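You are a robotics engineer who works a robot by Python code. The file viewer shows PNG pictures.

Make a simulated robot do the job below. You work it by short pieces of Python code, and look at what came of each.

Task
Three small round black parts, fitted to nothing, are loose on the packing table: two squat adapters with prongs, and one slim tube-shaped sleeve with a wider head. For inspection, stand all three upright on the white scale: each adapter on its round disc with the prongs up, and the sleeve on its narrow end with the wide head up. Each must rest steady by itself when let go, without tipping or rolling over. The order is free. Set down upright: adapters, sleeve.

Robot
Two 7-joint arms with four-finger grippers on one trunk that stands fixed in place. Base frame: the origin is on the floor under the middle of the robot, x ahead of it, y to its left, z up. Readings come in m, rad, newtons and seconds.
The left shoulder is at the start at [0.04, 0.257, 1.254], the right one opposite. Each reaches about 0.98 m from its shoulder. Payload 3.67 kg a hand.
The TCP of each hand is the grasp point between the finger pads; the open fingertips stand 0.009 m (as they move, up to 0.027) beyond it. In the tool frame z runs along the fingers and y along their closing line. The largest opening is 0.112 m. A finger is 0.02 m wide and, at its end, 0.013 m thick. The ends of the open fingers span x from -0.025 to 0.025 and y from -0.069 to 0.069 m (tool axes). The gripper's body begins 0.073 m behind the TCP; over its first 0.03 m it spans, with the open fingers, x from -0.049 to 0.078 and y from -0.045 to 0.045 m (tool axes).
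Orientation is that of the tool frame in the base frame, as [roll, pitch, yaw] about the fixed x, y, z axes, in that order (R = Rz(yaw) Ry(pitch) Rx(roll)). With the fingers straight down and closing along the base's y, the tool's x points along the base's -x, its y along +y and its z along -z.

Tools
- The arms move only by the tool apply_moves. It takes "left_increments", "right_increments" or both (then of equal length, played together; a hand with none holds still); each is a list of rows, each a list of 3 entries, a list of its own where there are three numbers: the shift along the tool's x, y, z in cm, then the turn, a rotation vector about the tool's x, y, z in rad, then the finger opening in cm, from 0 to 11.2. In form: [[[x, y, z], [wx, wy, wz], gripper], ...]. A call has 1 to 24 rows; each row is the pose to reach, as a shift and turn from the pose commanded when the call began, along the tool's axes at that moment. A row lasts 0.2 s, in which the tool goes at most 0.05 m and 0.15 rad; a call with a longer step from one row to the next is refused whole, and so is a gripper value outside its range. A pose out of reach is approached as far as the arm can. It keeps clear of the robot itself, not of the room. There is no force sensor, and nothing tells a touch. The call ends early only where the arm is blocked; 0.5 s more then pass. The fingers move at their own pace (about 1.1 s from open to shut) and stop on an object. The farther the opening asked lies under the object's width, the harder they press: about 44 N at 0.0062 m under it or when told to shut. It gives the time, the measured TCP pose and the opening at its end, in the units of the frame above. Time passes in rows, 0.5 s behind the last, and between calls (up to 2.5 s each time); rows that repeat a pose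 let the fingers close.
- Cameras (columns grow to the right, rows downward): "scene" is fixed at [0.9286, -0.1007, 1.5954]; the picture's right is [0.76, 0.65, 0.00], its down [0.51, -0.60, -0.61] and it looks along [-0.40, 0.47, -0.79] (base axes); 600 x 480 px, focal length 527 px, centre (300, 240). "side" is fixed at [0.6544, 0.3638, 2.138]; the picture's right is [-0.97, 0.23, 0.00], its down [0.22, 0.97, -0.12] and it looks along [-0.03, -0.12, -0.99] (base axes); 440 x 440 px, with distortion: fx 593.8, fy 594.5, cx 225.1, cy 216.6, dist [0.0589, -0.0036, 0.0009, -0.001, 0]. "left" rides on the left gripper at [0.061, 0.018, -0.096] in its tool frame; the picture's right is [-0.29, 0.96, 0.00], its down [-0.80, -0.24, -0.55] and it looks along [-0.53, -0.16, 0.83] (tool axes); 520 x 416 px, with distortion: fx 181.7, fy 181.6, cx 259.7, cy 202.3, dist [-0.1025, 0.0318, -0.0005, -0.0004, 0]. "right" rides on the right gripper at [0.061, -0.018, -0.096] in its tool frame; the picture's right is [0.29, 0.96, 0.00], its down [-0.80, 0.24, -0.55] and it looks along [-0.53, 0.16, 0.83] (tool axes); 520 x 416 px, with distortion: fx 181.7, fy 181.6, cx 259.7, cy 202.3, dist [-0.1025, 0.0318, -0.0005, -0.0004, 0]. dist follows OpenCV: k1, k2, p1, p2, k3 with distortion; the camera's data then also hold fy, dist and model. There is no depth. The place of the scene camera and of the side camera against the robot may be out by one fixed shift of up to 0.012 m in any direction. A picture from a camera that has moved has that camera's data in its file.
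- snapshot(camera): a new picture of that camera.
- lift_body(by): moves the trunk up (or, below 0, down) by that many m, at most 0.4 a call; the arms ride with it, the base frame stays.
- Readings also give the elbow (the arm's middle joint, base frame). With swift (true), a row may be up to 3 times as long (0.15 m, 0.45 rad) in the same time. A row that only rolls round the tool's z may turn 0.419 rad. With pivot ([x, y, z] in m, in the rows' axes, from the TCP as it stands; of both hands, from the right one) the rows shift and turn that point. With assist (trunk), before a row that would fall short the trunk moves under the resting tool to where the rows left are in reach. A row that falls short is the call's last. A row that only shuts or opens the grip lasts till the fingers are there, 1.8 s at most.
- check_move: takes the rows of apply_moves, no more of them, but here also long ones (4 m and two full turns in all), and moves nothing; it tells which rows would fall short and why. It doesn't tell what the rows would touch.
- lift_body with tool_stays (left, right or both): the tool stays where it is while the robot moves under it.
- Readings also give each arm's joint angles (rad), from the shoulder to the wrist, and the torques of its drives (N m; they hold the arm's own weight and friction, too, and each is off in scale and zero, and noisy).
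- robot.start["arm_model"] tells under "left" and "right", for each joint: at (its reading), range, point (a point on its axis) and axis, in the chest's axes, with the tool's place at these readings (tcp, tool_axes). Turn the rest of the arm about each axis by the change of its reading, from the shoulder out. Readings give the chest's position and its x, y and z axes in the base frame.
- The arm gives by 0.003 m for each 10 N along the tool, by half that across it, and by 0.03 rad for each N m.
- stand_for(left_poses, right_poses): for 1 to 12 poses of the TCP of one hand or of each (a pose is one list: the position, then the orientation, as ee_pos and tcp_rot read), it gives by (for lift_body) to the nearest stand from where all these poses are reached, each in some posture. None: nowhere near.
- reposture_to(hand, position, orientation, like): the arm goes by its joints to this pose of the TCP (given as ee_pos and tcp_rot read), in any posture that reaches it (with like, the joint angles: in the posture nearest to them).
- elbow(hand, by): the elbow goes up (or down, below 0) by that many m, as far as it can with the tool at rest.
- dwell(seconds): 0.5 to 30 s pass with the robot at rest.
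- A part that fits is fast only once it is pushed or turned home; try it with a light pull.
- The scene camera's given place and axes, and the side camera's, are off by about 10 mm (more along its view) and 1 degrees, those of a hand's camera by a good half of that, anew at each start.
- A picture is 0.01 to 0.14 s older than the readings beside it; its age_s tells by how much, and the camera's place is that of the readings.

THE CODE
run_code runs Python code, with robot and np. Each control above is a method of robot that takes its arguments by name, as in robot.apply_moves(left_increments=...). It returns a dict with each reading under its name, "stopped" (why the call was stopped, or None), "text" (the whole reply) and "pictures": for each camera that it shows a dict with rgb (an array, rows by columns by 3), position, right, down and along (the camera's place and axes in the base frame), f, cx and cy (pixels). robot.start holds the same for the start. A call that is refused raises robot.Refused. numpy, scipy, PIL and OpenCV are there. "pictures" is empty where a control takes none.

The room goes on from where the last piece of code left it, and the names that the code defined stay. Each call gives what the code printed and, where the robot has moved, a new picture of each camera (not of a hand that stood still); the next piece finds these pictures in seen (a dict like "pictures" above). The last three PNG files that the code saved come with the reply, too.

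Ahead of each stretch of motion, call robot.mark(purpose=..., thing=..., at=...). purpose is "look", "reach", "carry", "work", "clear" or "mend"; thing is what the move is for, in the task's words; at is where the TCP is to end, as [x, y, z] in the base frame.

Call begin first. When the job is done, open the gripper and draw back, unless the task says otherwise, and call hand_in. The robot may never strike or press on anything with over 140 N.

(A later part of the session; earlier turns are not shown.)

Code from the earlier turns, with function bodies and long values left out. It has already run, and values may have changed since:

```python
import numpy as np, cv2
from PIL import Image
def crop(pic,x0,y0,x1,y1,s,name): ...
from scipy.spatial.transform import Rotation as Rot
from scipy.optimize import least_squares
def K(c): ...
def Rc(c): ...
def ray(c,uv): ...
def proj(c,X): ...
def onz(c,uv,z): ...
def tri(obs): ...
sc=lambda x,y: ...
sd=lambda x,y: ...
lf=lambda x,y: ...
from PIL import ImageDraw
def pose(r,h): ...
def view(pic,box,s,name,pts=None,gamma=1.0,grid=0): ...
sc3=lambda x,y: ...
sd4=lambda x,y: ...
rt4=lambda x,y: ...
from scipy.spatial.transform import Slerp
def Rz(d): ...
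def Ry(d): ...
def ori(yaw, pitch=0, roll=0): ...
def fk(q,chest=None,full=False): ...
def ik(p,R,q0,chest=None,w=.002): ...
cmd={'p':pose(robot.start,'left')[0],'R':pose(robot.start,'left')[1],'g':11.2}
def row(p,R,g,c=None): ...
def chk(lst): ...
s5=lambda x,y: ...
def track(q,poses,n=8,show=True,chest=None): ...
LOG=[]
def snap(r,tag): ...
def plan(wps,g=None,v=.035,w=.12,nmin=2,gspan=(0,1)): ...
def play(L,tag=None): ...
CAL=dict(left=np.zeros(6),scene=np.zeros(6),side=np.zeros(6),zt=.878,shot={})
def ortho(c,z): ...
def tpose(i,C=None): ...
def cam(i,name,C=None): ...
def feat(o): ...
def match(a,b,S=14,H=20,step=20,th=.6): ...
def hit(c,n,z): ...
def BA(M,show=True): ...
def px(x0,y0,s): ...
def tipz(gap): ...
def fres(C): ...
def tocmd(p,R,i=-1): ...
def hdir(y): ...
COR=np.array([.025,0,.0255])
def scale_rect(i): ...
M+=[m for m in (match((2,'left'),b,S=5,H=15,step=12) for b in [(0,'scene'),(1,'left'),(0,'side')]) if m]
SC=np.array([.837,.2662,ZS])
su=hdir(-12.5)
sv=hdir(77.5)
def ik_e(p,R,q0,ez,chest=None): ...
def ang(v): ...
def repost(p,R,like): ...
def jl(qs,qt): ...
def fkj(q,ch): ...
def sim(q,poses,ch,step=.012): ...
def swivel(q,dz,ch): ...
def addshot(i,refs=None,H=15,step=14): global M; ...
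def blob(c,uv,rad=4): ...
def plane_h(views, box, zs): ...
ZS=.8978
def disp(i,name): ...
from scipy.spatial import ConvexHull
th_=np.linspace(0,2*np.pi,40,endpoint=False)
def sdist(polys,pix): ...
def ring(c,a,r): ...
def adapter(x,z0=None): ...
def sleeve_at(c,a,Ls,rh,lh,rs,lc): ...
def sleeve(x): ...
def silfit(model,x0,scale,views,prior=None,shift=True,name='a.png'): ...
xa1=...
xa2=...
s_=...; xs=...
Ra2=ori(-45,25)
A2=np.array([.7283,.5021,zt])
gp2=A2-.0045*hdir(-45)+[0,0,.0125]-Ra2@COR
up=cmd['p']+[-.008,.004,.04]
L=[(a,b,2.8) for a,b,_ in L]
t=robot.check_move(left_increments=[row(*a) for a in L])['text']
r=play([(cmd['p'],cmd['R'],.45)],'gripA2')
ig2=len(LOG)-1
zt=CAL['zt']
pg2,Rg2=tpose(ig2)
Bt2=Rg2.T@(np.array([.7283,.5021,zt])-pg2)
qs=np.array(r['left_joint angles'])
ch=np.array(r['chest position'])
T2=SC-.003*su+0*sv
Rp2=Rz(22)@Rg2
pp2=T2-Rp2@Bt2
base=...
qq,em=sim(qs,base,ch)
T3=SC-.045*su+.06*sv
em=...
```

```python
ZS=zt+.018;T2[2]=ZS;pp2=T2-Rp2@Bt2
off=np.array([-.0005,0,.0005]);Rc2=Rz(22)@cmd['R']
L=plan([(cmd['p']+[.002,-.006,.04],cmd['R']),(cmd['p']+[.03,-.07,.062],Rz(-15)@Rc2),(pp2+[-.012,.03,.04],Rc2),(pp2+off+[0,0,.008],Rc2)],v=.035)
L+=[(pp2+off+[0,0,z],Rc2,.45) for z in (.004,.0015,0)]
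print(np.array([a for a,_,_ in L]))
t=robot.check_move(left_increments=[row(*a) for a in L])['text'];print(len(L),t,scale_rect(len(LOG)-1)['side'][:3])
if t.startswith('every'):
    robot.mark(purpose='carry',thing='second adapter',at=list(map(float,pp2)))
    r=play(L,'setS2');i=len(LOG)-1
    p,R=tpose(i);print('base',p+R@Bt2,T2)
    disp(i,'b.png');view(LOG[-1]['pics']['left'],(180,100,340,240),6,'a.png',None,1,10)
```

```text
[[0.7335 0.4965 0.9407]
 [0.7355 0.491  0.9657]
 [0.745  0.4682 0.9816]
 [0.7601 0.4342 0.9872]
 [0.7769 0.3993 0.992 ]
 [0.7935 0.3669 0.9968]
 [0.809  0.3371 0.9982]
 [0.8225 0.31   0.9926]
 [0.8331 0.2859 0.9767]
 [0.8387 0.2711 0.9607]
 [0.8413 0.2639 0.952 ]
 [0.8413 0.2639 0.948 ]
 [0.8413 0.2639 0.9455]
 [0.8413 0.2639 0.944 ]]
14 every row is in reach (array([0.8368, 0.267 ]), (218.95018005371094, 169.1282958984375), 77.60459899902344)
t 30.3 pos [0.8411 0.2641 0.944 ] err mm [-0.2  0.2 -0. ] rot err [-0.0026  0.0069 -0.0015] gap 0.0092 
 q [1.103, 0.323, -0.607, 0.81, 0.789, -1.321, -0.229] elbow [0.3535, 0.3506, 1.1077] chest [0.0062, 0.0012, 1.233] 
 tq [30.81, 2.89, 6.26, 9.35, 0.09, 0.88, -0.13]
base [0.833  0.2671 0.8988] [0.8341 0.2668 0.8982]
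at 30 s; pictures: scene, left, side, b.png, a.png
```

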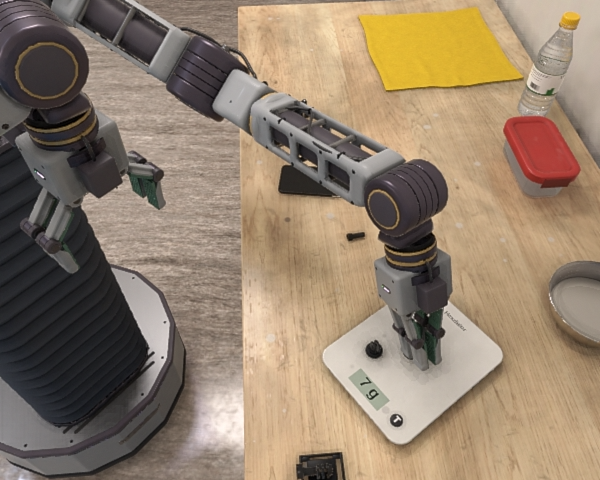

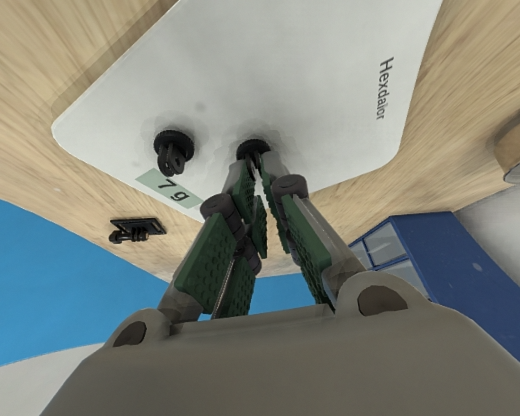

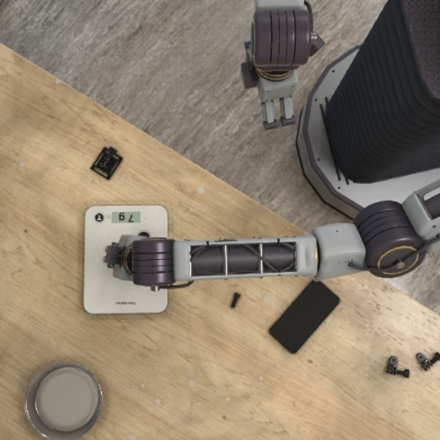

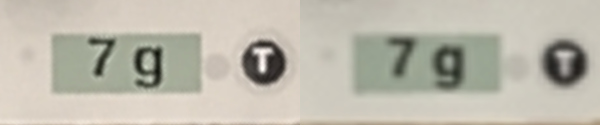

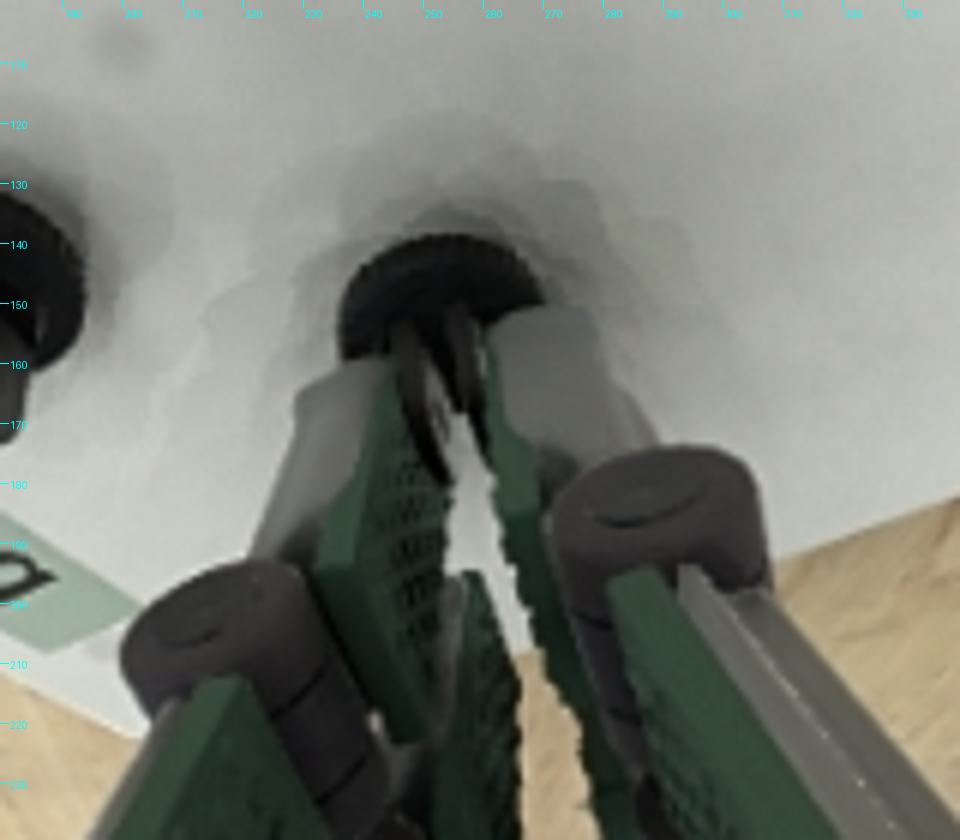

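```python
def silfit(model,x0,scale,views,prior=None,name='a.png',top=105,masks=None,shs=.25):
    D=[]
    for v in views:
        c=cam(*v);uv=np.vstack([proj(c,m) for m in model(x0)]);x_0,y_0=np.maximum(np.floor(uv.min(0)-5).astype(int),0);x_1,y_1=np.ceil(uv.max(0)+6).astype(int)
        g=np.asarray(c['rgb']).astype(float).mean(2)[y_0:y_1,x_0:x_1];yy,xx=np.mgrid[y_0:y_0+g.shape[0],x_0:x_0+g.shape[1]]
        fg=np.percentile(g[g<70],50);tp=top if v[1]=='left' else 140
        D.append((c,np.c_[xx.ravel(),yy.ravel()].astype(float),np.clip((tp-g)/(tp-fg),0,1).ravel(),(x_0,y_0,x_0+g.shape[1],y_0+g.shape[0])))
    n=len(x0);x0=np.array(x0,float);scale=np.array(scale,float)
    def f(z):
        x=x0+z[:n]*scale;o=[]
        for k,(c,pix,a,_) in enumerate(D):
            sh=z[n+2*k:n+2*k+2]*shs;s=sdist([proj(c,m)+sh for m in model(x)],pix);o.append((1/(1+np.exp(np.clip(s/.3,-30,30)))-a)/.3)
        return np.concatenate(o+[z]+([prior(x)] if prior else []))
    s=least_squares(f,np.zeros(n+2*len(D)));x=x0+s.x[:n]*scale;sd_=np.sqrt(np.diag(np.linalg.inv(s.jac.T@s.jac)))[:n]*scale
    ims=[]
    for k,(c,pix,a,box) in enumerate(D):
        sc_=max(1,380//max(box[2]-box[0],box[3]-box[1]));v=view(c,box,sc_,None,None,1);d=ImageDraw.Draw(v)
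        for m in model(x):
            u=proj(c,m)+s.x[n+2*k:n+2*k+2]*shs;u=(u[ConvexHull(u).vertices]+.5-box[:2])*sc_;d.polygon([tuple(a) for a in u],outline='red')
        im=Image.new('RGB',(380,380));im.paste(v,(0,0));ims.append(np.array(im))
    while len(ims)%3:ims.append(ims[0]*0)
    Image.fromarray(np.vstack([np.hstack(ims[k:k+3]) for k in range(0,len(ims),3)])).save(name)
    return x,sd_
def sleeve_at(c,a,Ls,rh,rh2,lh,lc,rs,rs2):
    return [np.vstack([ring(c,a,rh),ring(c+a*lh,a,rh2),ring(c+a*(lh+lc),a,rs)]),np.vstack([ring(c+a*lh,a,rs),ring(c+a*Ls,a,rs2)])]
xs,s_=silfit(sleeve,[.6281,.3887,.886,52.5,4,.030,.0064,.006,.007,.002,.0045,.0043],[.002,.002,.002,5,5,.002,.001,.001,.002,.001,.001,.001],[(1,'left'),(2,'left'),(4,'left'),(5,'left'),(6,'left'),(9,'left'),(10,'left'),(0,'scene'),(0,'side')],name='c.png',shs=.4);print(xs,s_,zt)
print('lowest',min(m[:,2].min() for m in sleeve(xs)[:1])-zt,sleeve(xs)[1][40:,2].min()-zt)
```

```text
[ 0.6278  0.3888  0.8855 53.6998  1.3484  0.0304  0.0067  0.0068  0.0046  0.0049  0.0056  0.0042] [0.0001 0.0001 0.0002 0.1406 0.219  0.0001 0.0001 0.0001 0.0003 0.0003 0.     0.    ] 0.8801568506194755
lowest -0.0015011538259900314 0.00042059085441525923
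at 30 s; pictures: c.png
```

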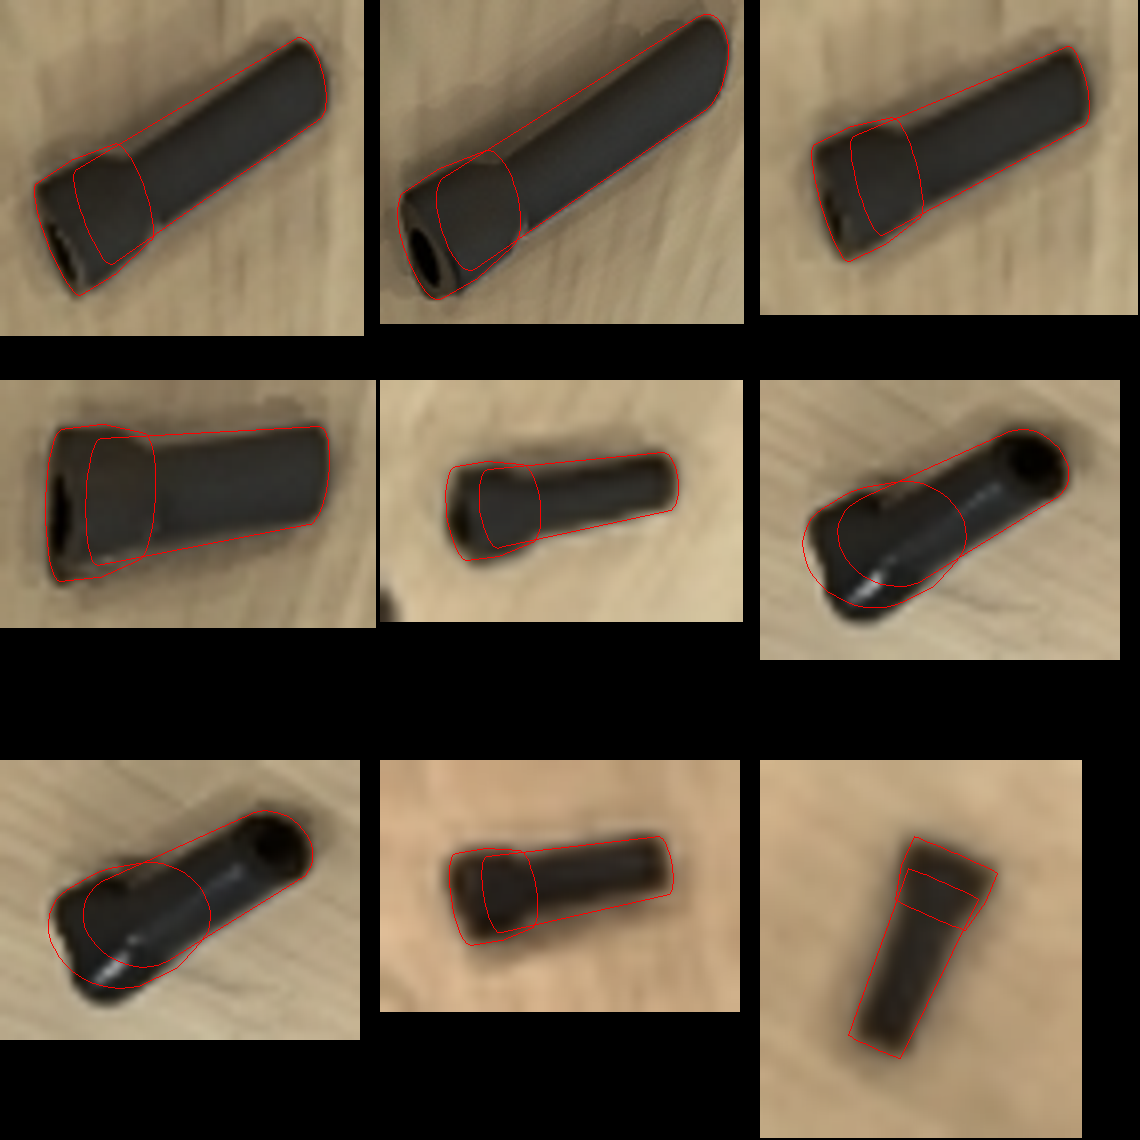

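```python
def rect_view(i,n,center,half=.022,res=560,gain=2.6,up=None):
    c=cam(i,n);d=center-c['position'];d/=np.linalg.norm(d);u=np.cross(d,[0,0,1.] if up is None else up);u/=np.linalg.norm(u);v=np.cross(d,u)
    a=np.linspace(-half,half,res);gx,gy=np.meshgrid(a,a);uv=proj(c,center+gx.reshape(-1,1)*u+gy.reshape(-1,1)*v).astype('f4')
    im=cv2.remap(np.asarray(c['rgb']).astype('f4'),uv[:,0].reshape(gx.shape),uv[:,1].reshape(gx.shape),cv2.INTER_LANCZOS4)
    return (255*np.clip(np.clip(im,0,None)/255*gain,0,1)**.9).astype('u1')
cS=np.array([.6355,.399,.8855])
ims=[rect_view(i,'left',cS,gain=g) for i,g in ((2,2.2),(3,2.2),(9,1.8),(10,1.8))]
Image.fromarray(np.vstack([np.hstack(ims[:2]),np.hstack(ims[2:])])).save('a.png')
ims=[rect_view(i,'left',cS,gain=g) for i,g in ((1,2.2),(4,2.2),(5,2.2),(6,1.8))]
Image.fromarray(np.vstack([np.hstack(ims[:2]),np.hstack(ims[2:])])).save('b.png')
for i in (1,2,4,5,6,9): c=cam(i,'left');d=c['position']-cS;print(i,'along',d@hdir(53.5),'across',d@hdir(143.5),'up',d[2])
```

```text
1 along -0.04381985750434063 across 0.09260631623153602 up 0.16720003934846606
2 along -0.0450853573652704 across 0.06296013933214167 up 0.0980616727194995
4 along -0.05129959722298364 across 0.10808887135425477 up 0.21390569318793218
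5 along -0.06817462675810833 across 0.052816224974235236 up 0.21284341608472723
6 along -0.10259961725065495 across 0.22009851456899707 up 0.177677450836369
9 along 0.16759294854273896 across 0.0731587726665025 up 0.09688220193251773
at 30 s; pictures: a.png, b.png
```

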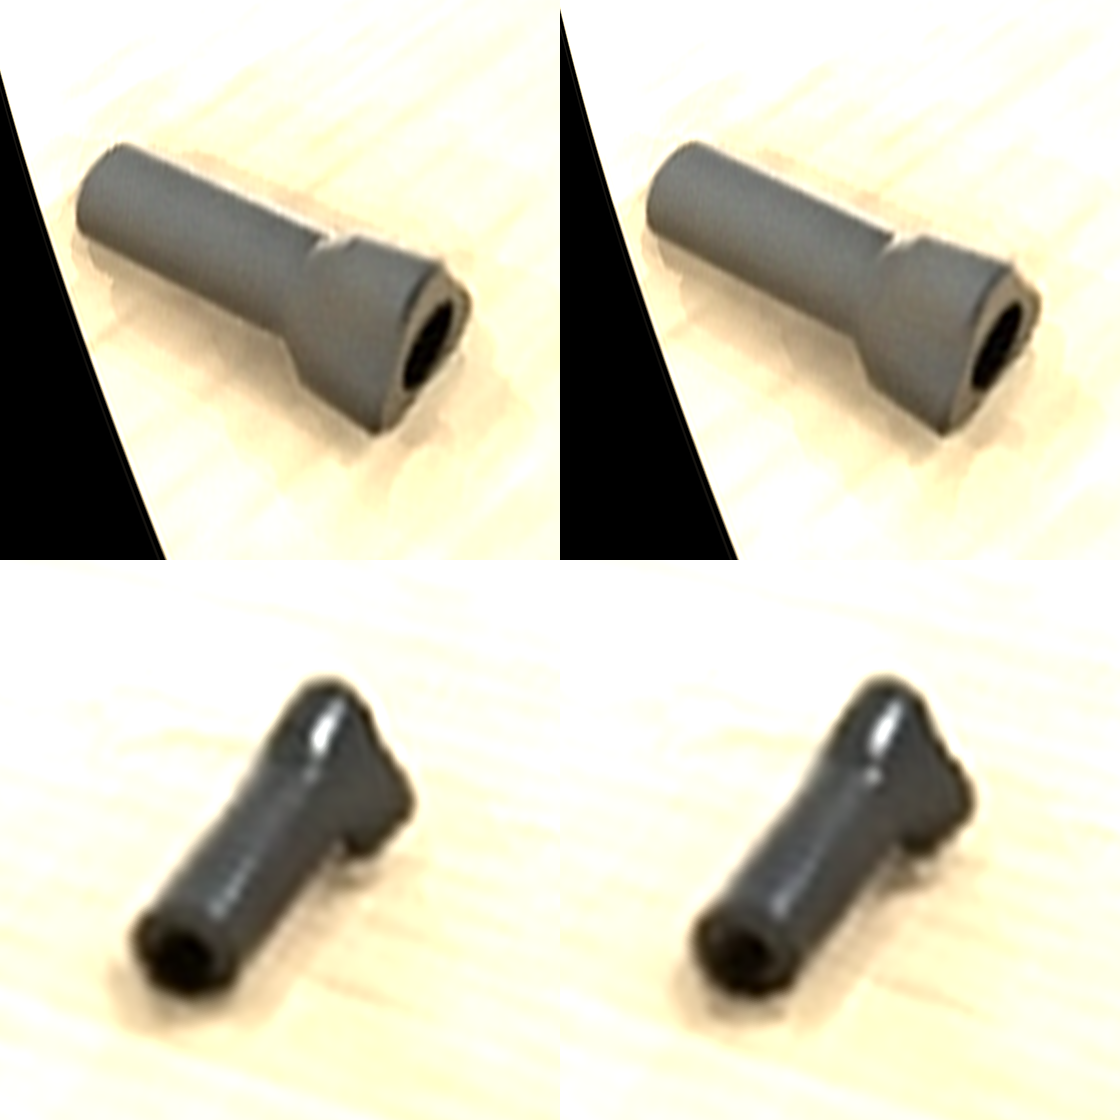

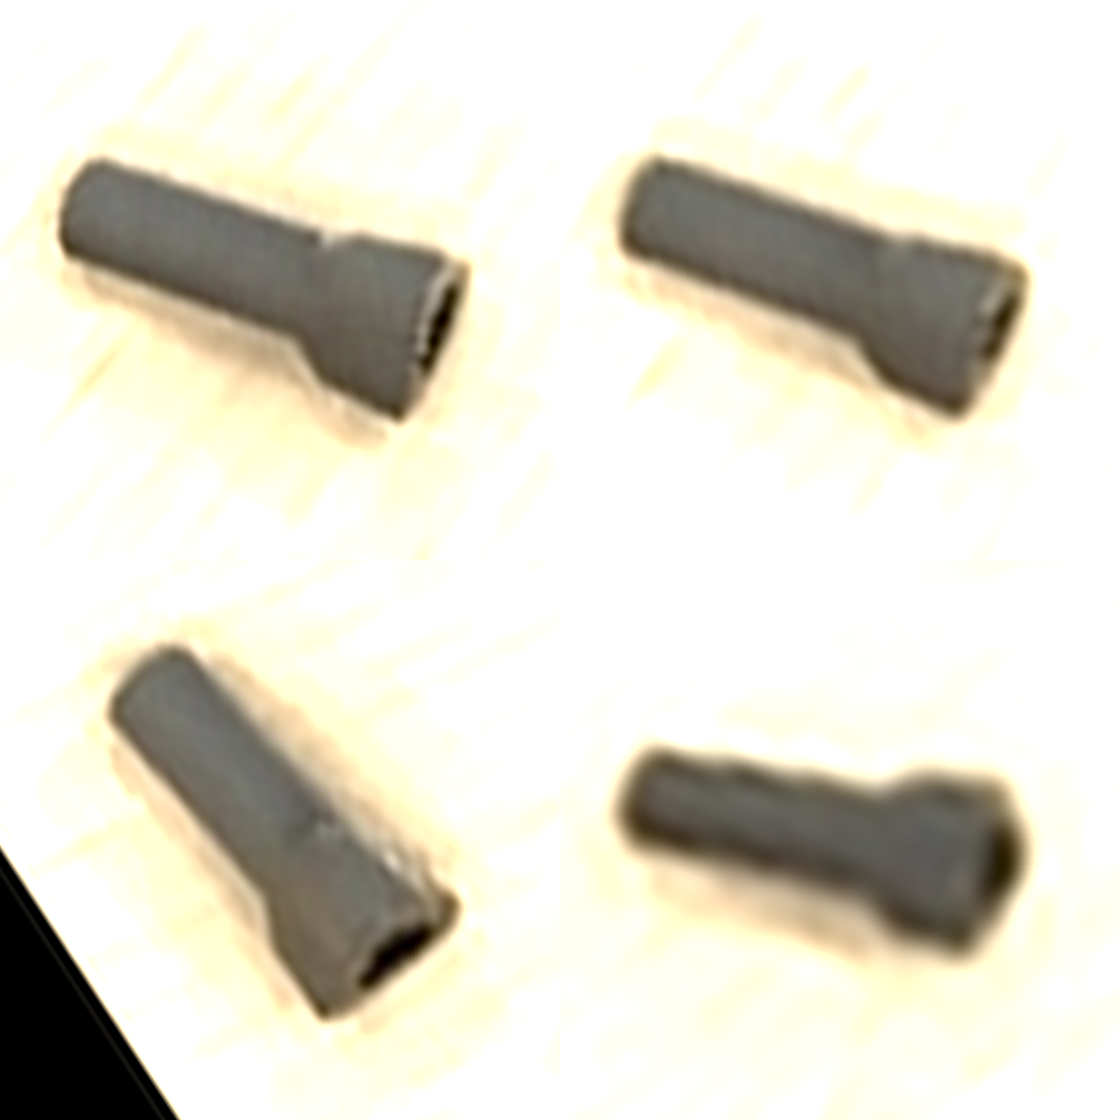

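```python
def tri_at(c,a,u,Ls,d0,d1,rho,lh,lc,rs,rs2):
    v=np.cross(a,u);out=[]
    lob=[np.cos(t)*u+np.sin(t)*v for t in np.radians([0,120,240])]
    H=[ring(c+l*d0,a,rho)[::2] for l in lob]+[ring(c+l*d1+a*lh,a,rho)[::2] for l in lob]+[ring(c+a*(lh+lc),a,rs)]
    return [np.vstack(H),np.vstack([ring(c+a*lh,a,rs),ring(c+a*Ls,a,rs2)])]
def sleeve(x):
    c=np.array(x[:3]);a=np.cos(np.radians(x[4]))*hdir(x[3])+[0,0,-np.sin(np.radians(x[4]))];u=np.array([0,0,1.])-a*a[2];u/=np.linalg.norm(u);u=Rot.from_rotvec(a*np.radians(x[5])).apply(u)
    return tri_at(c,a,u,*x[6:])
pr_=lambda x:np.array([(sleeve(x)[0][:,2].min()-zt)/.0002,(sleeve(x)[1][40:,2].min()-zt)/.0002,(x[12]-x[13])/.0001])
xs,s_=silfit(sleeve,[.6278,.3888,.8855,53.5,2,0,.0304,.0055,.0045,.0027,.0075,.002,.0043,.0043],[.002,.002,.002,5,5,3,.002,.001,.001,.001,.001,.001,.001,.001],[(1,'left'),(2,'left'),(4,'left'),(5,'left'),(6,'left'),(9,'left'),(10,'left'),(0,'scene'),(0,'side')],prior=pr_,name='c.png',shs=.4,top=90);print(xs,s_,zt)
ims=[]
for i,n in ((3,'scene'),(9,'scene'),(11,'scene'),(3,'side'),(9,'side'),(11,'side')):
    p,R=tpose(i);c=cam(i,n);B=np.array([[x,y,z] for x in(-.049,) for y in(-.017,.017) for z in(-.085,-.122)]);uv=proj(c,p+B@R.T);m=np.round(uv.mean(0)).astype(int);h=38 if n=='scene' else 19
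    ims.append(np.array(view(c,(m[0]-h,m[1]-h,m[0]+h,m[1]+h),190//h,None,uv,.7)))
Image.fromarray(np.vstack([np.hstack(ims[:3]),np.hstack(ims[3:])])).save('b.png')
```

```text
[ 0.6284  0.3885  0.886  54.7866  2.7486  3.6026  0.0304  0.0046  0.0037  0.0031  0.0075  0.0026  0.0046  0.0042] [0.0001 0.0001 0.0001 0.1307 0.1898 0.6207 0.0001 0.0001 0.0002 0.0001 0.0002 0.0003 0.     0.    ] 0.8801568506194755
at 30 s; pictures: c.png, b.png
```

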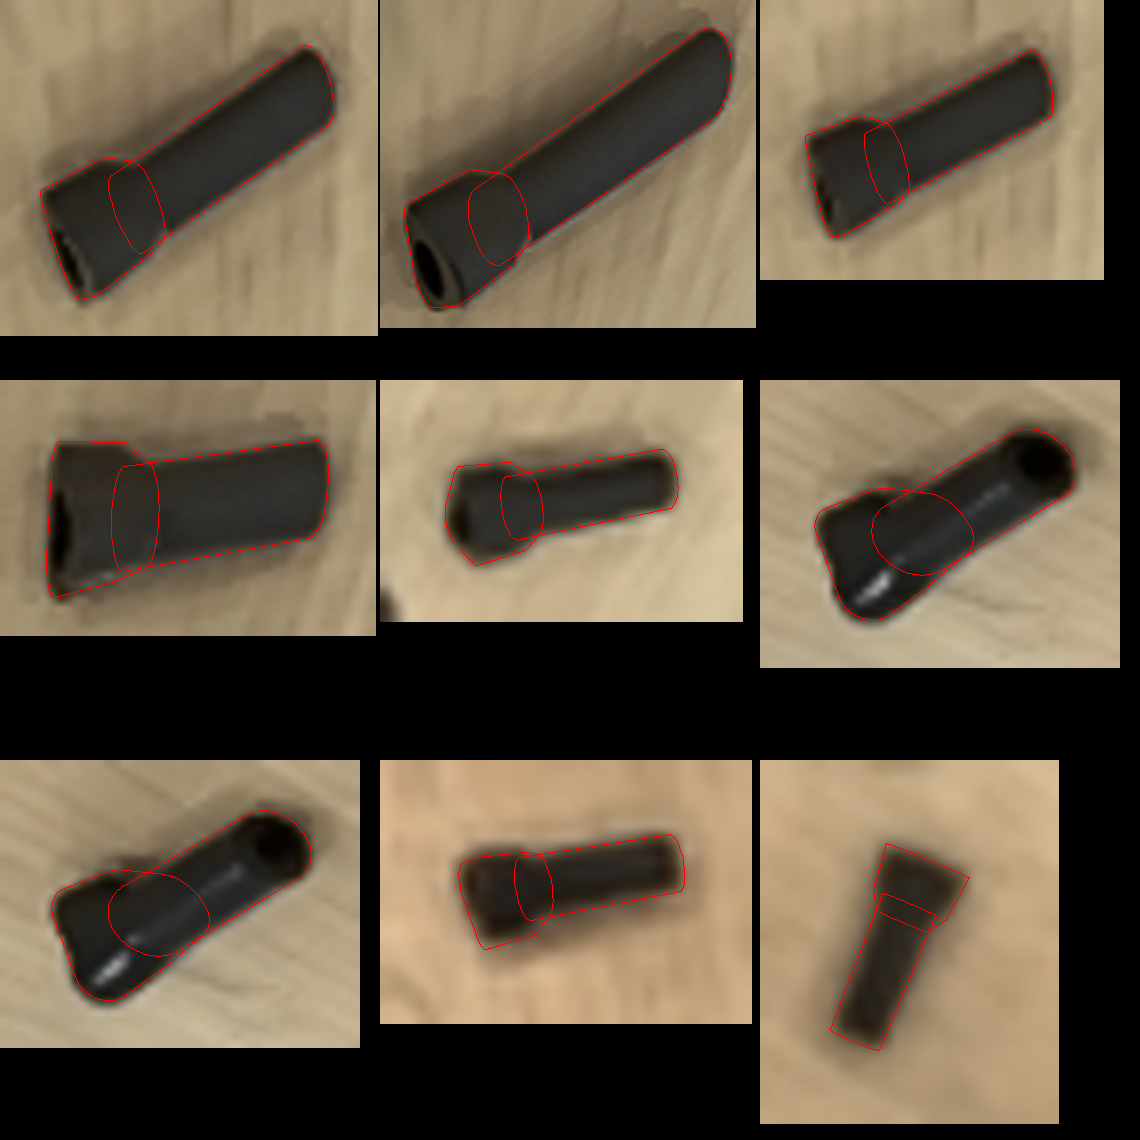

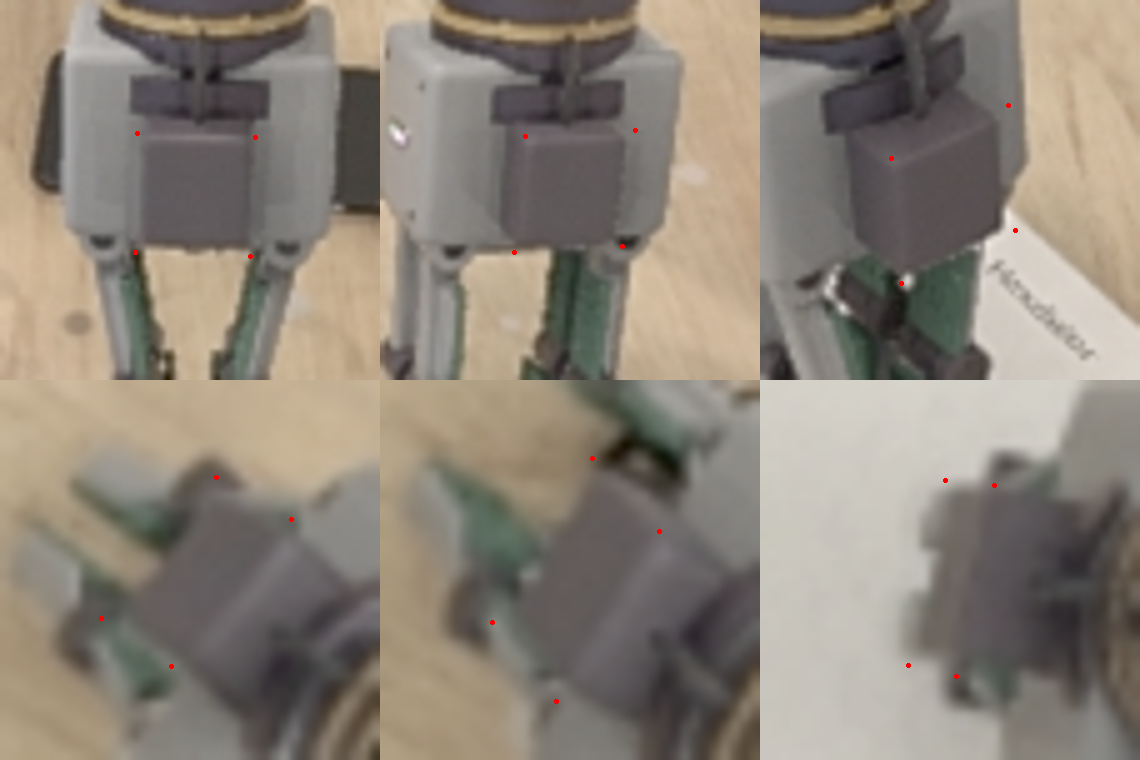

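```python
r=play([(cmd['p']-[0,0,.0009],cmd['R'],.45)],'setS2b');i=len(LOG)-1
p,R=tpose(i);print('base',p+R@Bt2,T2);disp(i,'b.png')
```

```text
t 30.7 pos [0.8421 0.2654 0.9437] err mm [0.8 1.5 0.6] rot err [-0.0026  0.0069 -0.0015] gap 0.0092 
 q [1.101, 0.323, -0.607, 0.812, 0.789, -1.319, -0.229] elbow [0.3522, 0.3539, 1.1031] chest [0.0061, 0.0013, 1.233] 
 tq [30.43, 2.81, 6.33, 9.05, 0.14, 0.58, -0.17]
base [0.8339 0.2677 0.8988] [0.8341 0.2668 0.8982]
at 31 s; pictures: scene, side, b.png
```

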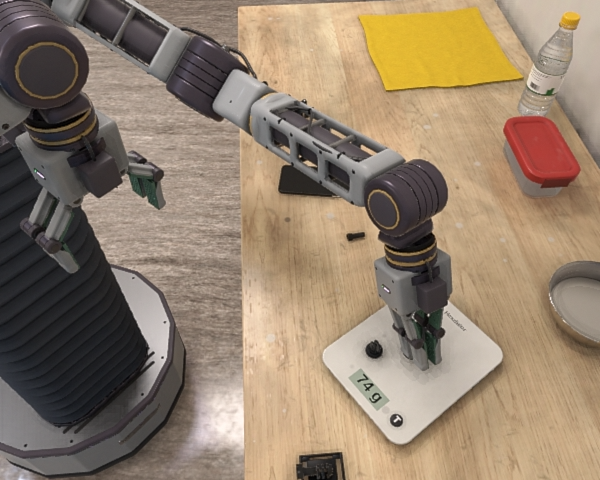

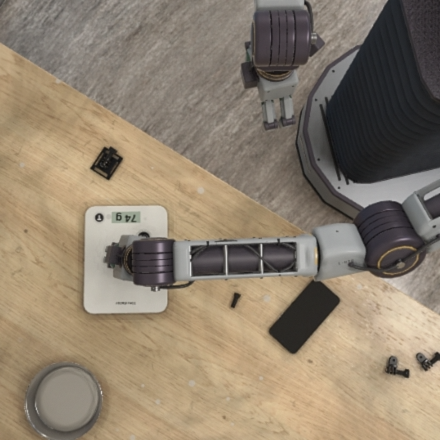

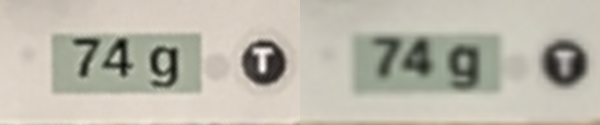

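```python
sh=hdir(xs[3]);Rs=ori(xs[3],0);gs=np.r_[(xs[:3]-.018*sh)[:2],zt+.027]
up=cmd['p']+[-.008,.004,.042];hv=gs+[0,0,.022]
sl=Slerp([0,1],Rot.from_matrix([cmd['R'],Rs]))
L=plan([(up,cmd['R']),(up+[-.06,.03,.02],sl(.25).as_matrix()),(hv+[.03,-.012,.04],sl(.9).as_matrix()),(hv,Rs)],v=.035,w=.13)
L=[(a,b,2.6) for a,b,_ in L]
print(np.array([a for a,_,_ in L]))
T3=SC-.045*su+.062*sv;psi=-40
Rf=ori(psi,87.3,180);pf=np.r_[T3[:2],ZS+.0484]-.021*hdir(psi)
ex=[(gs,Rs,2.6),(gs+[0,0,.05],Rs,1),(pf+[0,0,.03],Rf,1),(pf,Rf,1)]
t=robot.check_move(left_increments=[row(*a) for a in L+ex])['text'];print(len(L),t)
qq,em=sim(np.array(r['left_joint angles']),[(a,b) for a,b,_ in L+ex],ch);print(em,[q.round(2) for q in qq[-5:]],fkj(qq[-1],ch)[3])
if t.startswith('every'):
    robot.mark(purpose='clear',thing='second adapter',at=list(map(float,up)))
    play([(cmd['p'],cmd['R'],2.6)])
    robot.mark(purpose='reach',thing='sleeve',at=list(map(float,gs)))
    r=play(L,'hovS');i=len(LOG)-1
    view(LOG[-1]['pics']['left'],(200,110,340,240),7,'a.png',None,.6,10)
    view(LOG[-1]['pics']['scene'],(320,270,510,450),5,'b.png',None,1,10)
```

```text
[[0.8397 0.2647 0.9576]
 [0.8343 0.2674 0.9827]
 [0.8189 0.275  1.0001]
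 [0.7966 0.2862 1.0052]
 [0.7726 0.2983 1.0051]
 [0.7514 0.3093 1.0058]
 [0.7331 0.3192 1.0071]
 [0.7168 0.328  1.0079]
 [0.7018 0.3361 1.0066]
 [0.6871 0.3437 1.0022]
 [0.6721 0.3511 0.9931]
 [0.6559 0.3584 0.9781]
 [0.6377 0.366  0.9561]
 [0.6246 0.3712 0.9384]
 [0.618  0.3738 0.9292]]
15 every row is in reach
0.0033378723550732035 [array([ 0.65,  0.58, -0.31,  1.49,  0.71, -1.97,  1.19]), array([ 0.62,  0.58, -0.32,  1.48,  0.7 , -1.93,  1.18]), array([ 0.68,  0.58, -0.31,  1.51,  0.73, -2.01,  1.2 ]), array([ 0.63,  0.07,  0.55,  1.1 ,  1.21, -1.23,  1.71]), array([ 0.63,  0.08,  0.57,  1.03,  1.24, -1.22,  1.63])] [[0.0404 0.1802 1.2367]
 [0.0404 0.2557 1.2369]
 [0.1027 0.2639 1.1523]
 [0.2693 0.3003 0.972 ]
 [0.3855 0.3571 0.946 ]
 [0.6209 0.4922 0.957 ]
 [0.663  0.4569 0.9544]]
t 31.5 pos [0.8425 0.2655 0.9432] err mm [1.2 1.6 0.1] rot err [-0.0004  0.0027 -0.0018] gap 0.0257 
 q [1.1, 0.323, -0.607, 0.812, 0.787, -1.316, -0.229] elbow [0.3555, 0.3507, 1.1037] chest [0.0061, 0.0013, 1.233] 
 tq [30.79, 2.38, 6.4, 9.27, 0.25, 0.69, -0.18]
t 34.9 pos [0.6168 0.3752 0.93  ] err mm [-1.2  1.4  0.8] rot err [0.0004 0.0041 0.0014] gap 0.0257 
 q [0.759, 0.782, -0.579, 1.524, 0.988, -1.843, 1.333] elbow [0.2392, 0.4913, 1.0663] chest [0.0063, 0.0012, 1.2341] 
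 tq [22.27, 7.99, 10.4, 5.83, -0.05, 0.16, -0.19]
at 35 s; pictures: scene, left, side, a.png, b.png
```

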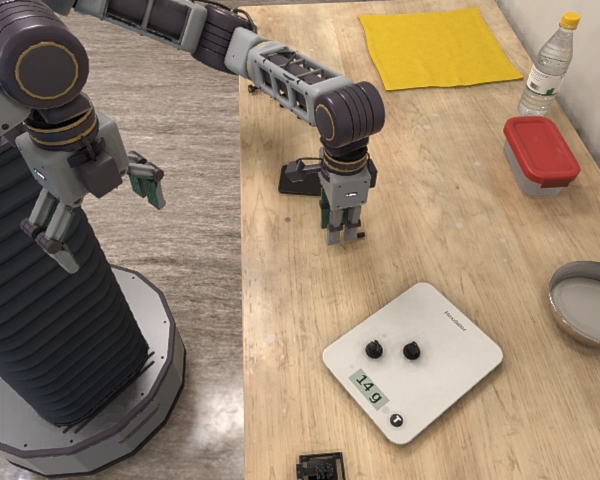

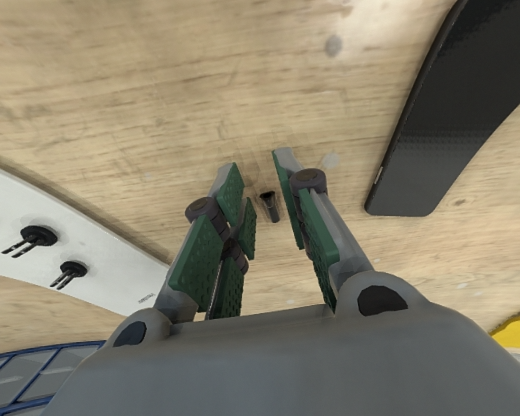

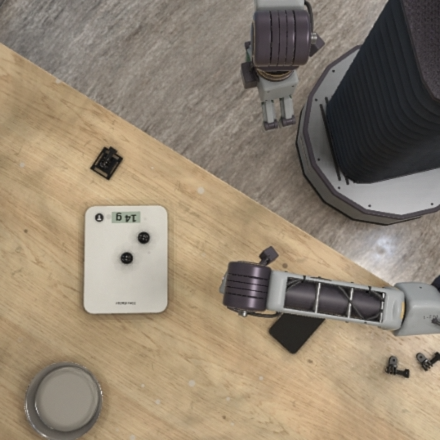

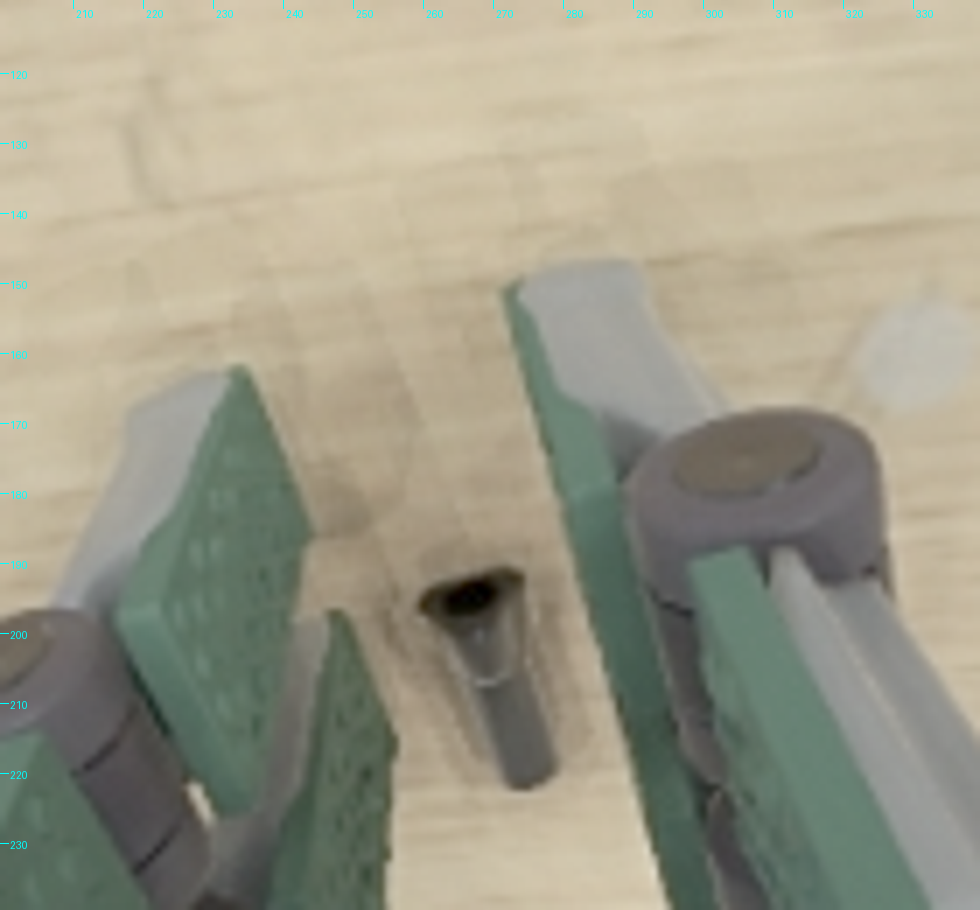

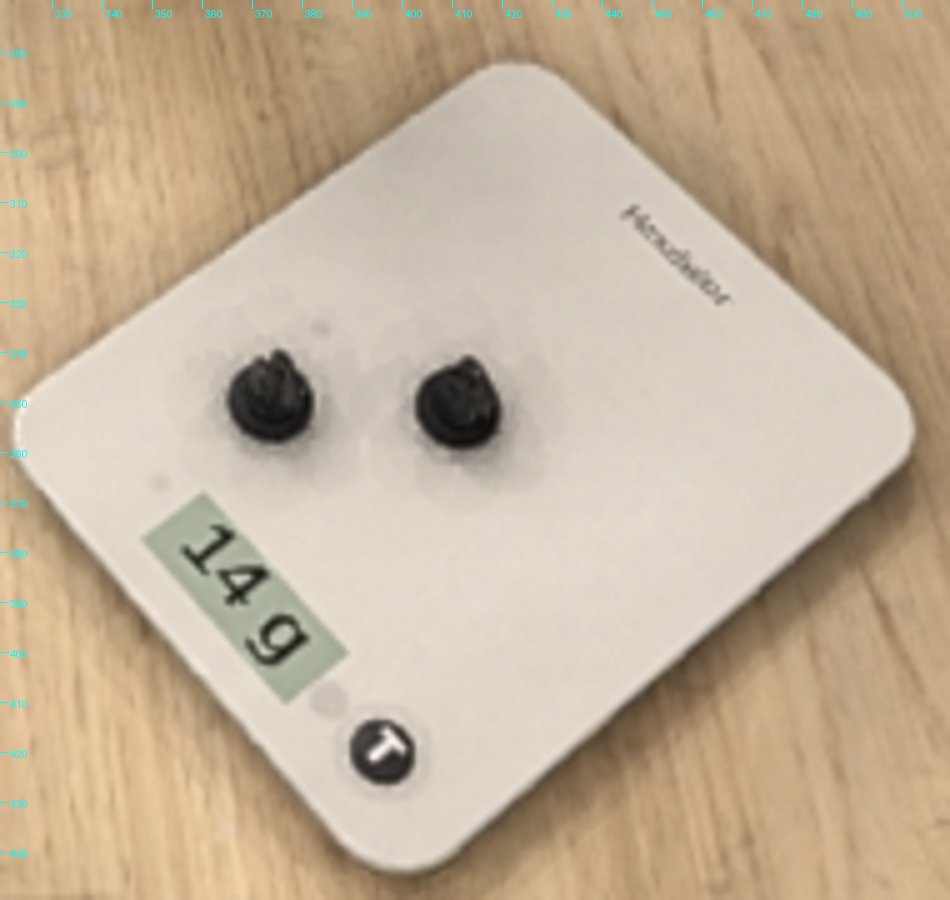

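```python
ih=len(LOG)-1;addshot(ih,step=14);BA(M);zt=CAL['zt']
xs,s_=silfit(sleeve,xs,[.001,.001,.001,2,2,2,.001,.0005,.0005,.0005,.0005,.0005,.0005,.0005],[(1,'left'),(2,'left'),(4,'left'),(5,'left'),(6,'left'),(9,'left'),(10,'left'),(0,'scene'),(0,'side')],prior=pr_,name='c.png',shs=.4,top=90);print(xs,zt)
p,R=tpose(ih);print('tcp',p,'head in tool',R.T@(xs[:3]-p),'tilt',Rot.from_matrix(R@Rs.T).as_rotvec())
def outline(i,n,polys,box,s,gamma=.6,extra=None):
    c=cam(i,n);v=view(c,box,s,None,extra,gamma,10);d=ImageDraw.Draw(v)
    for m in polys:
        u=proj(c,m);u=(u[ConvexHull(u).vertices]+.5-box[:2])*s;d.polygon([tuple(a) for a in u],outline='red')
    return v
cor=np.array([[x,y*(.0257/2+.0007),.026] for x in(-.025,-.005,.005,.025) for y in(-1,1)])
outline(ih,'left',sleeve(xs),(225,140,305,230),11,extra=proj(cam(ih,'left'),p+cor@R.T)).save('a.png')
outline(ih,'scene',sleeve(xs),(315,205,380,260),14,extra=proj(cam(ih,'scene'),p+cor@R.T)).save('b.png')
```

```text
[((0, 'left'), (0, 'scene'), 350, 0.15), ((0, 'left'), (0, 'side'), 296, 0.2), ((1, 'left'), (0, 'scene'), 95, 0.18), ((1, 'left'), (0, 'side'), 101, 0.19), ((0, 'side'), (0, 'scene'), 373, 0.12), ((1, 'left'), (0, 'left'), 63, 0.25), ((2, 'left'), (0, 'scene'), 106, 0.29), ((2, 'left'), (1, 'left'), 112, 0.24), ((2, 'left'), (0, 'side'), 115, 0.24), ((4, 'left'), (3, 'scene'), 97, 0.16), ((4, 'left'), (3, 'side'), 91, 0.17), ((5, 'left'), (3, 'scene'), 131, 0.22), ((5, 'left'), (3, 'side'), 128, 0.2), ((6, 'left'), (3, 'scene'), 161, 0.33), ((6, 'left'), (3, 'side'), 147, 0.34), ((7, 'left'), (3, 'scene'), 25, 0.26), ((7, 'left'), (3, 'side'), 25, 0.15), ((9, 'left'), (3, 'scene'), 137, 0.36), ((9, 'left'), (3, 'side'), 139, 0.34), ((10, 'left'), (3, 'scene'), 172, 0.31), ((10, 'left'), (3, 'side'), 175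, 0.3), ((13, 'left'), (3, 'scene'), 187, 0.17), ((13, 'left'), (3, 'side'), 157, 0.18)]
left [ 0.0038 -0.0017  0.0022 -0.0036 -0.0058  0.0072]
scene [ 0.0064 -0.0023  0.0009  0.0097  0.0043 -0.007 ]
side [-0.0029 -0.0059 -0.0126  0.011   0.0006  0.0012]
zt 0.8802479893173993
e [-0.0007 -0.0009  0.0002  0.0007  0.      0.    ]
sd left [0.0002 0.0002 0.0006 0.0008 0.0007 0.0012] zt 0.0006460358876503028
{0: array([ 0.5, -0.5,  0.5, -0. ,  1. ,  0.8]), 1: array([-0.1, -0.2, -0. ,  0.4, -0.8,  0.8]), 2: array([ 0.1,  0.8,  0.1, -0. ,  0.9,  0.4]), 4: array([-0.2, -0.4, -0.1, -0.5, -2. , -1. ]), 5: array([-0.6, -0.2, -0.5,  0. ,  0.1,  0. ]), 6: array([ 0.7,  0.5, -0. , -1.2, -1.8,  0.8]), 7: array([-0.1, -0.2,  0.7,  0.1,  0.2,  0.4]), 9: array([-0.5,  0.1,  0.2, -0.6,  0.1, -0.9]), 10: array([ 0.3,  0.4, -0.2,  0.9,  0.7,  0.7]), 13: array([-0.2, -0.3, -0.7, -1.4, -0.5, -1.3])}
[ 0.6284  0.3886  0.8861 54.7707  2.7361  3.7208  0.0303  0.0046  0.0037  0.0032  0.0074  0.0029  0.0046  0.0042] 0.8802479893173993
tcp [0.6165 0.3745 0.9291] head in tool [-0.0184 -0.0015  0.043 ] tilt [-0.0016  0.0016 -0.0008]
at 35 s; pictures: c.png, a.png, b.png
```

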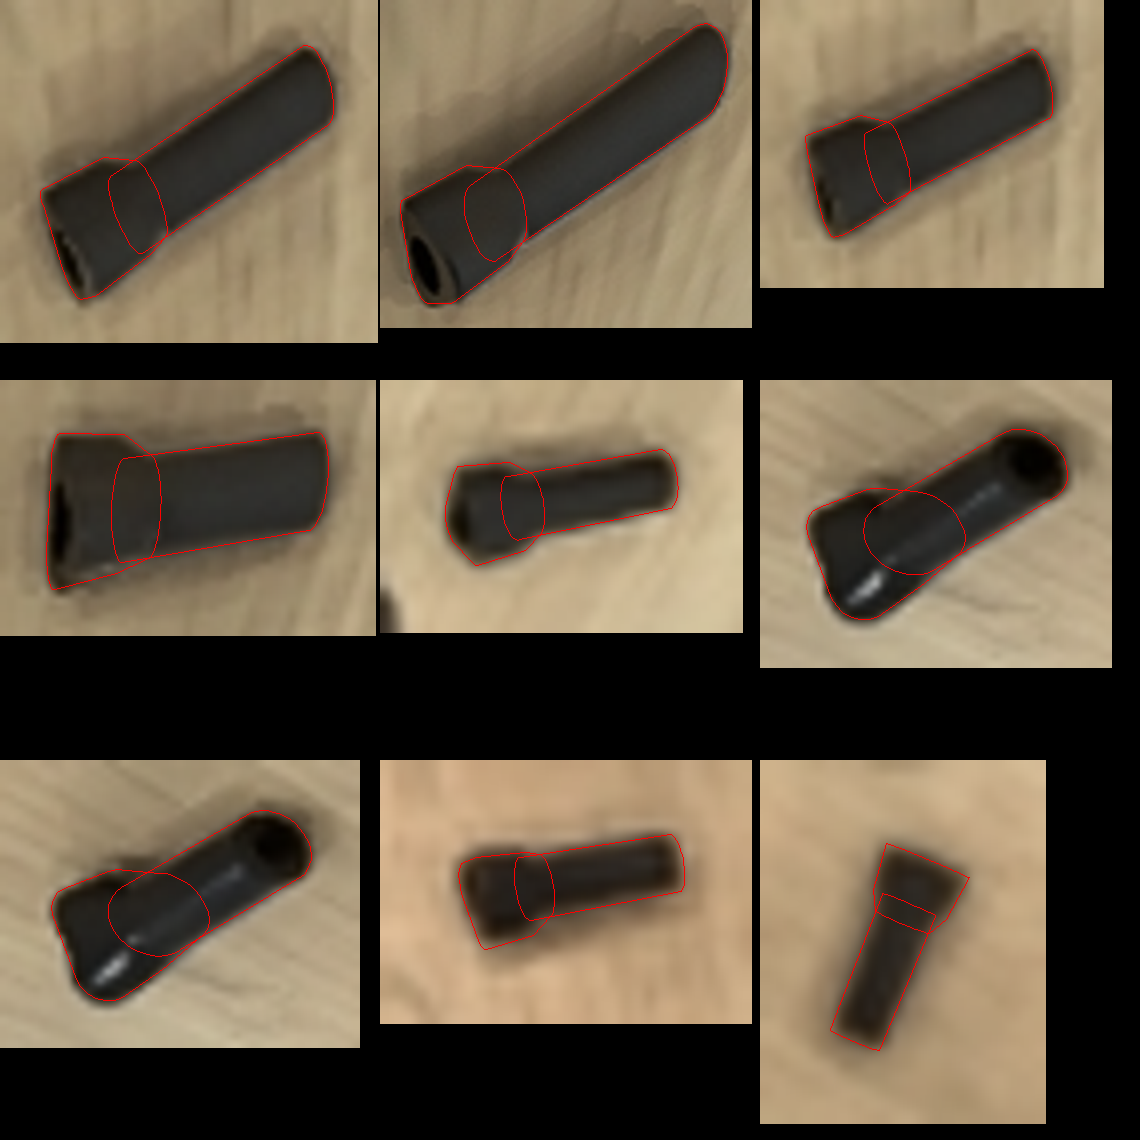

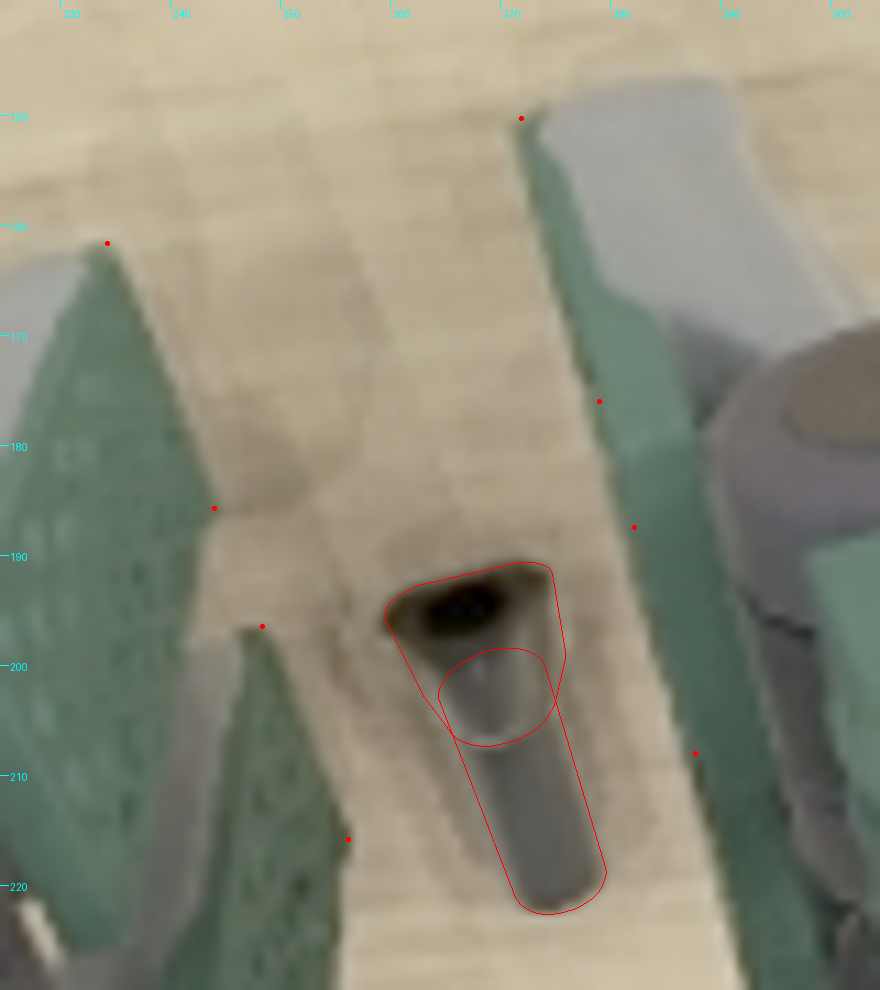

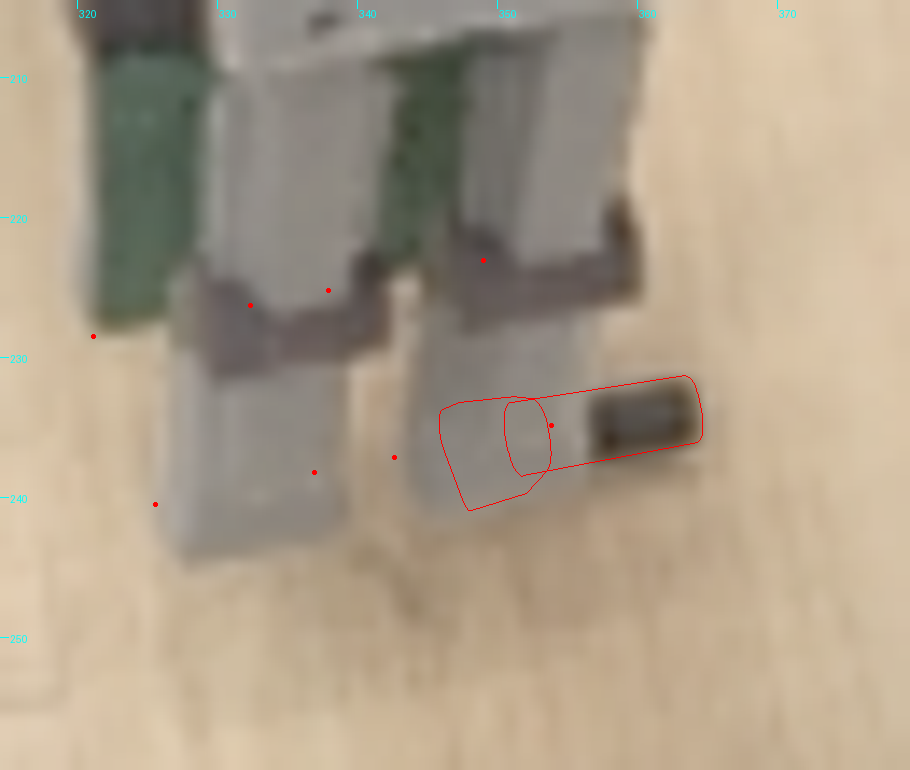

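```python
gs=np.r_[(xs[:3]-.018*hdir(xs[3]))[:2],zt+.0269]+Rs[:,1]*(-.0002)
pc,Rcc=tocmd(gs,Rs)
robot.mark(purpose='reach',thing='sleeve',at=list(map(float,gs)))
r=play(plan([(pc,Rcc)],v=.008),'preS');i=len(LOG)-1
addshot(i,refs=[(3,'scene'),(ih,'left')],step=14);BA(M,False);zt=CAL['zt']
p,R=tpose(i);print('tcp above table',p[2]-zt,'head in tool',R.T@(xs[:3]-p),'tilt',Rot.from_matrix(R@Rs.T).as_rotvec(),CAL['shot'][i])
outline(i,'left',sleeve(xs),(215,135,305,240),10,extra=proj(cam(i,'left'),p+cor@R.T)).save('a.png')
view(LOG[i]['pics']['scene'],(315,205,380,270),14,'b.png',None,.8,10)
```

```text
t 36.1 pos [0.6196 0.3732 0.9083] err mm [0.  0.1 1.1] rot err [-0.0028  0.0068 -0.0014] gap 0.0249 
 q [0.738, 0.77, -0.59, 1.499, 0.969, -1.806, 1.321] elbow [0.2382, 0.49, 1.0558] chest [0.0062, 0.0011, 1.2341] 
 tq [22.53, 7.92, 9.81, 5.96, -0.05, 0.2, -0.13]
tcp above table 0.027248640025440807 head in tool [-0.0181  0.0011  0.0212] tilt [-0.0022  0.0035 -0.0028] [-0.0003  0.0005 -0.0006 -0.0006 -0.0011 -0.0018]
at 36 s; pictures: scene, left, side, a.png, b.png
```

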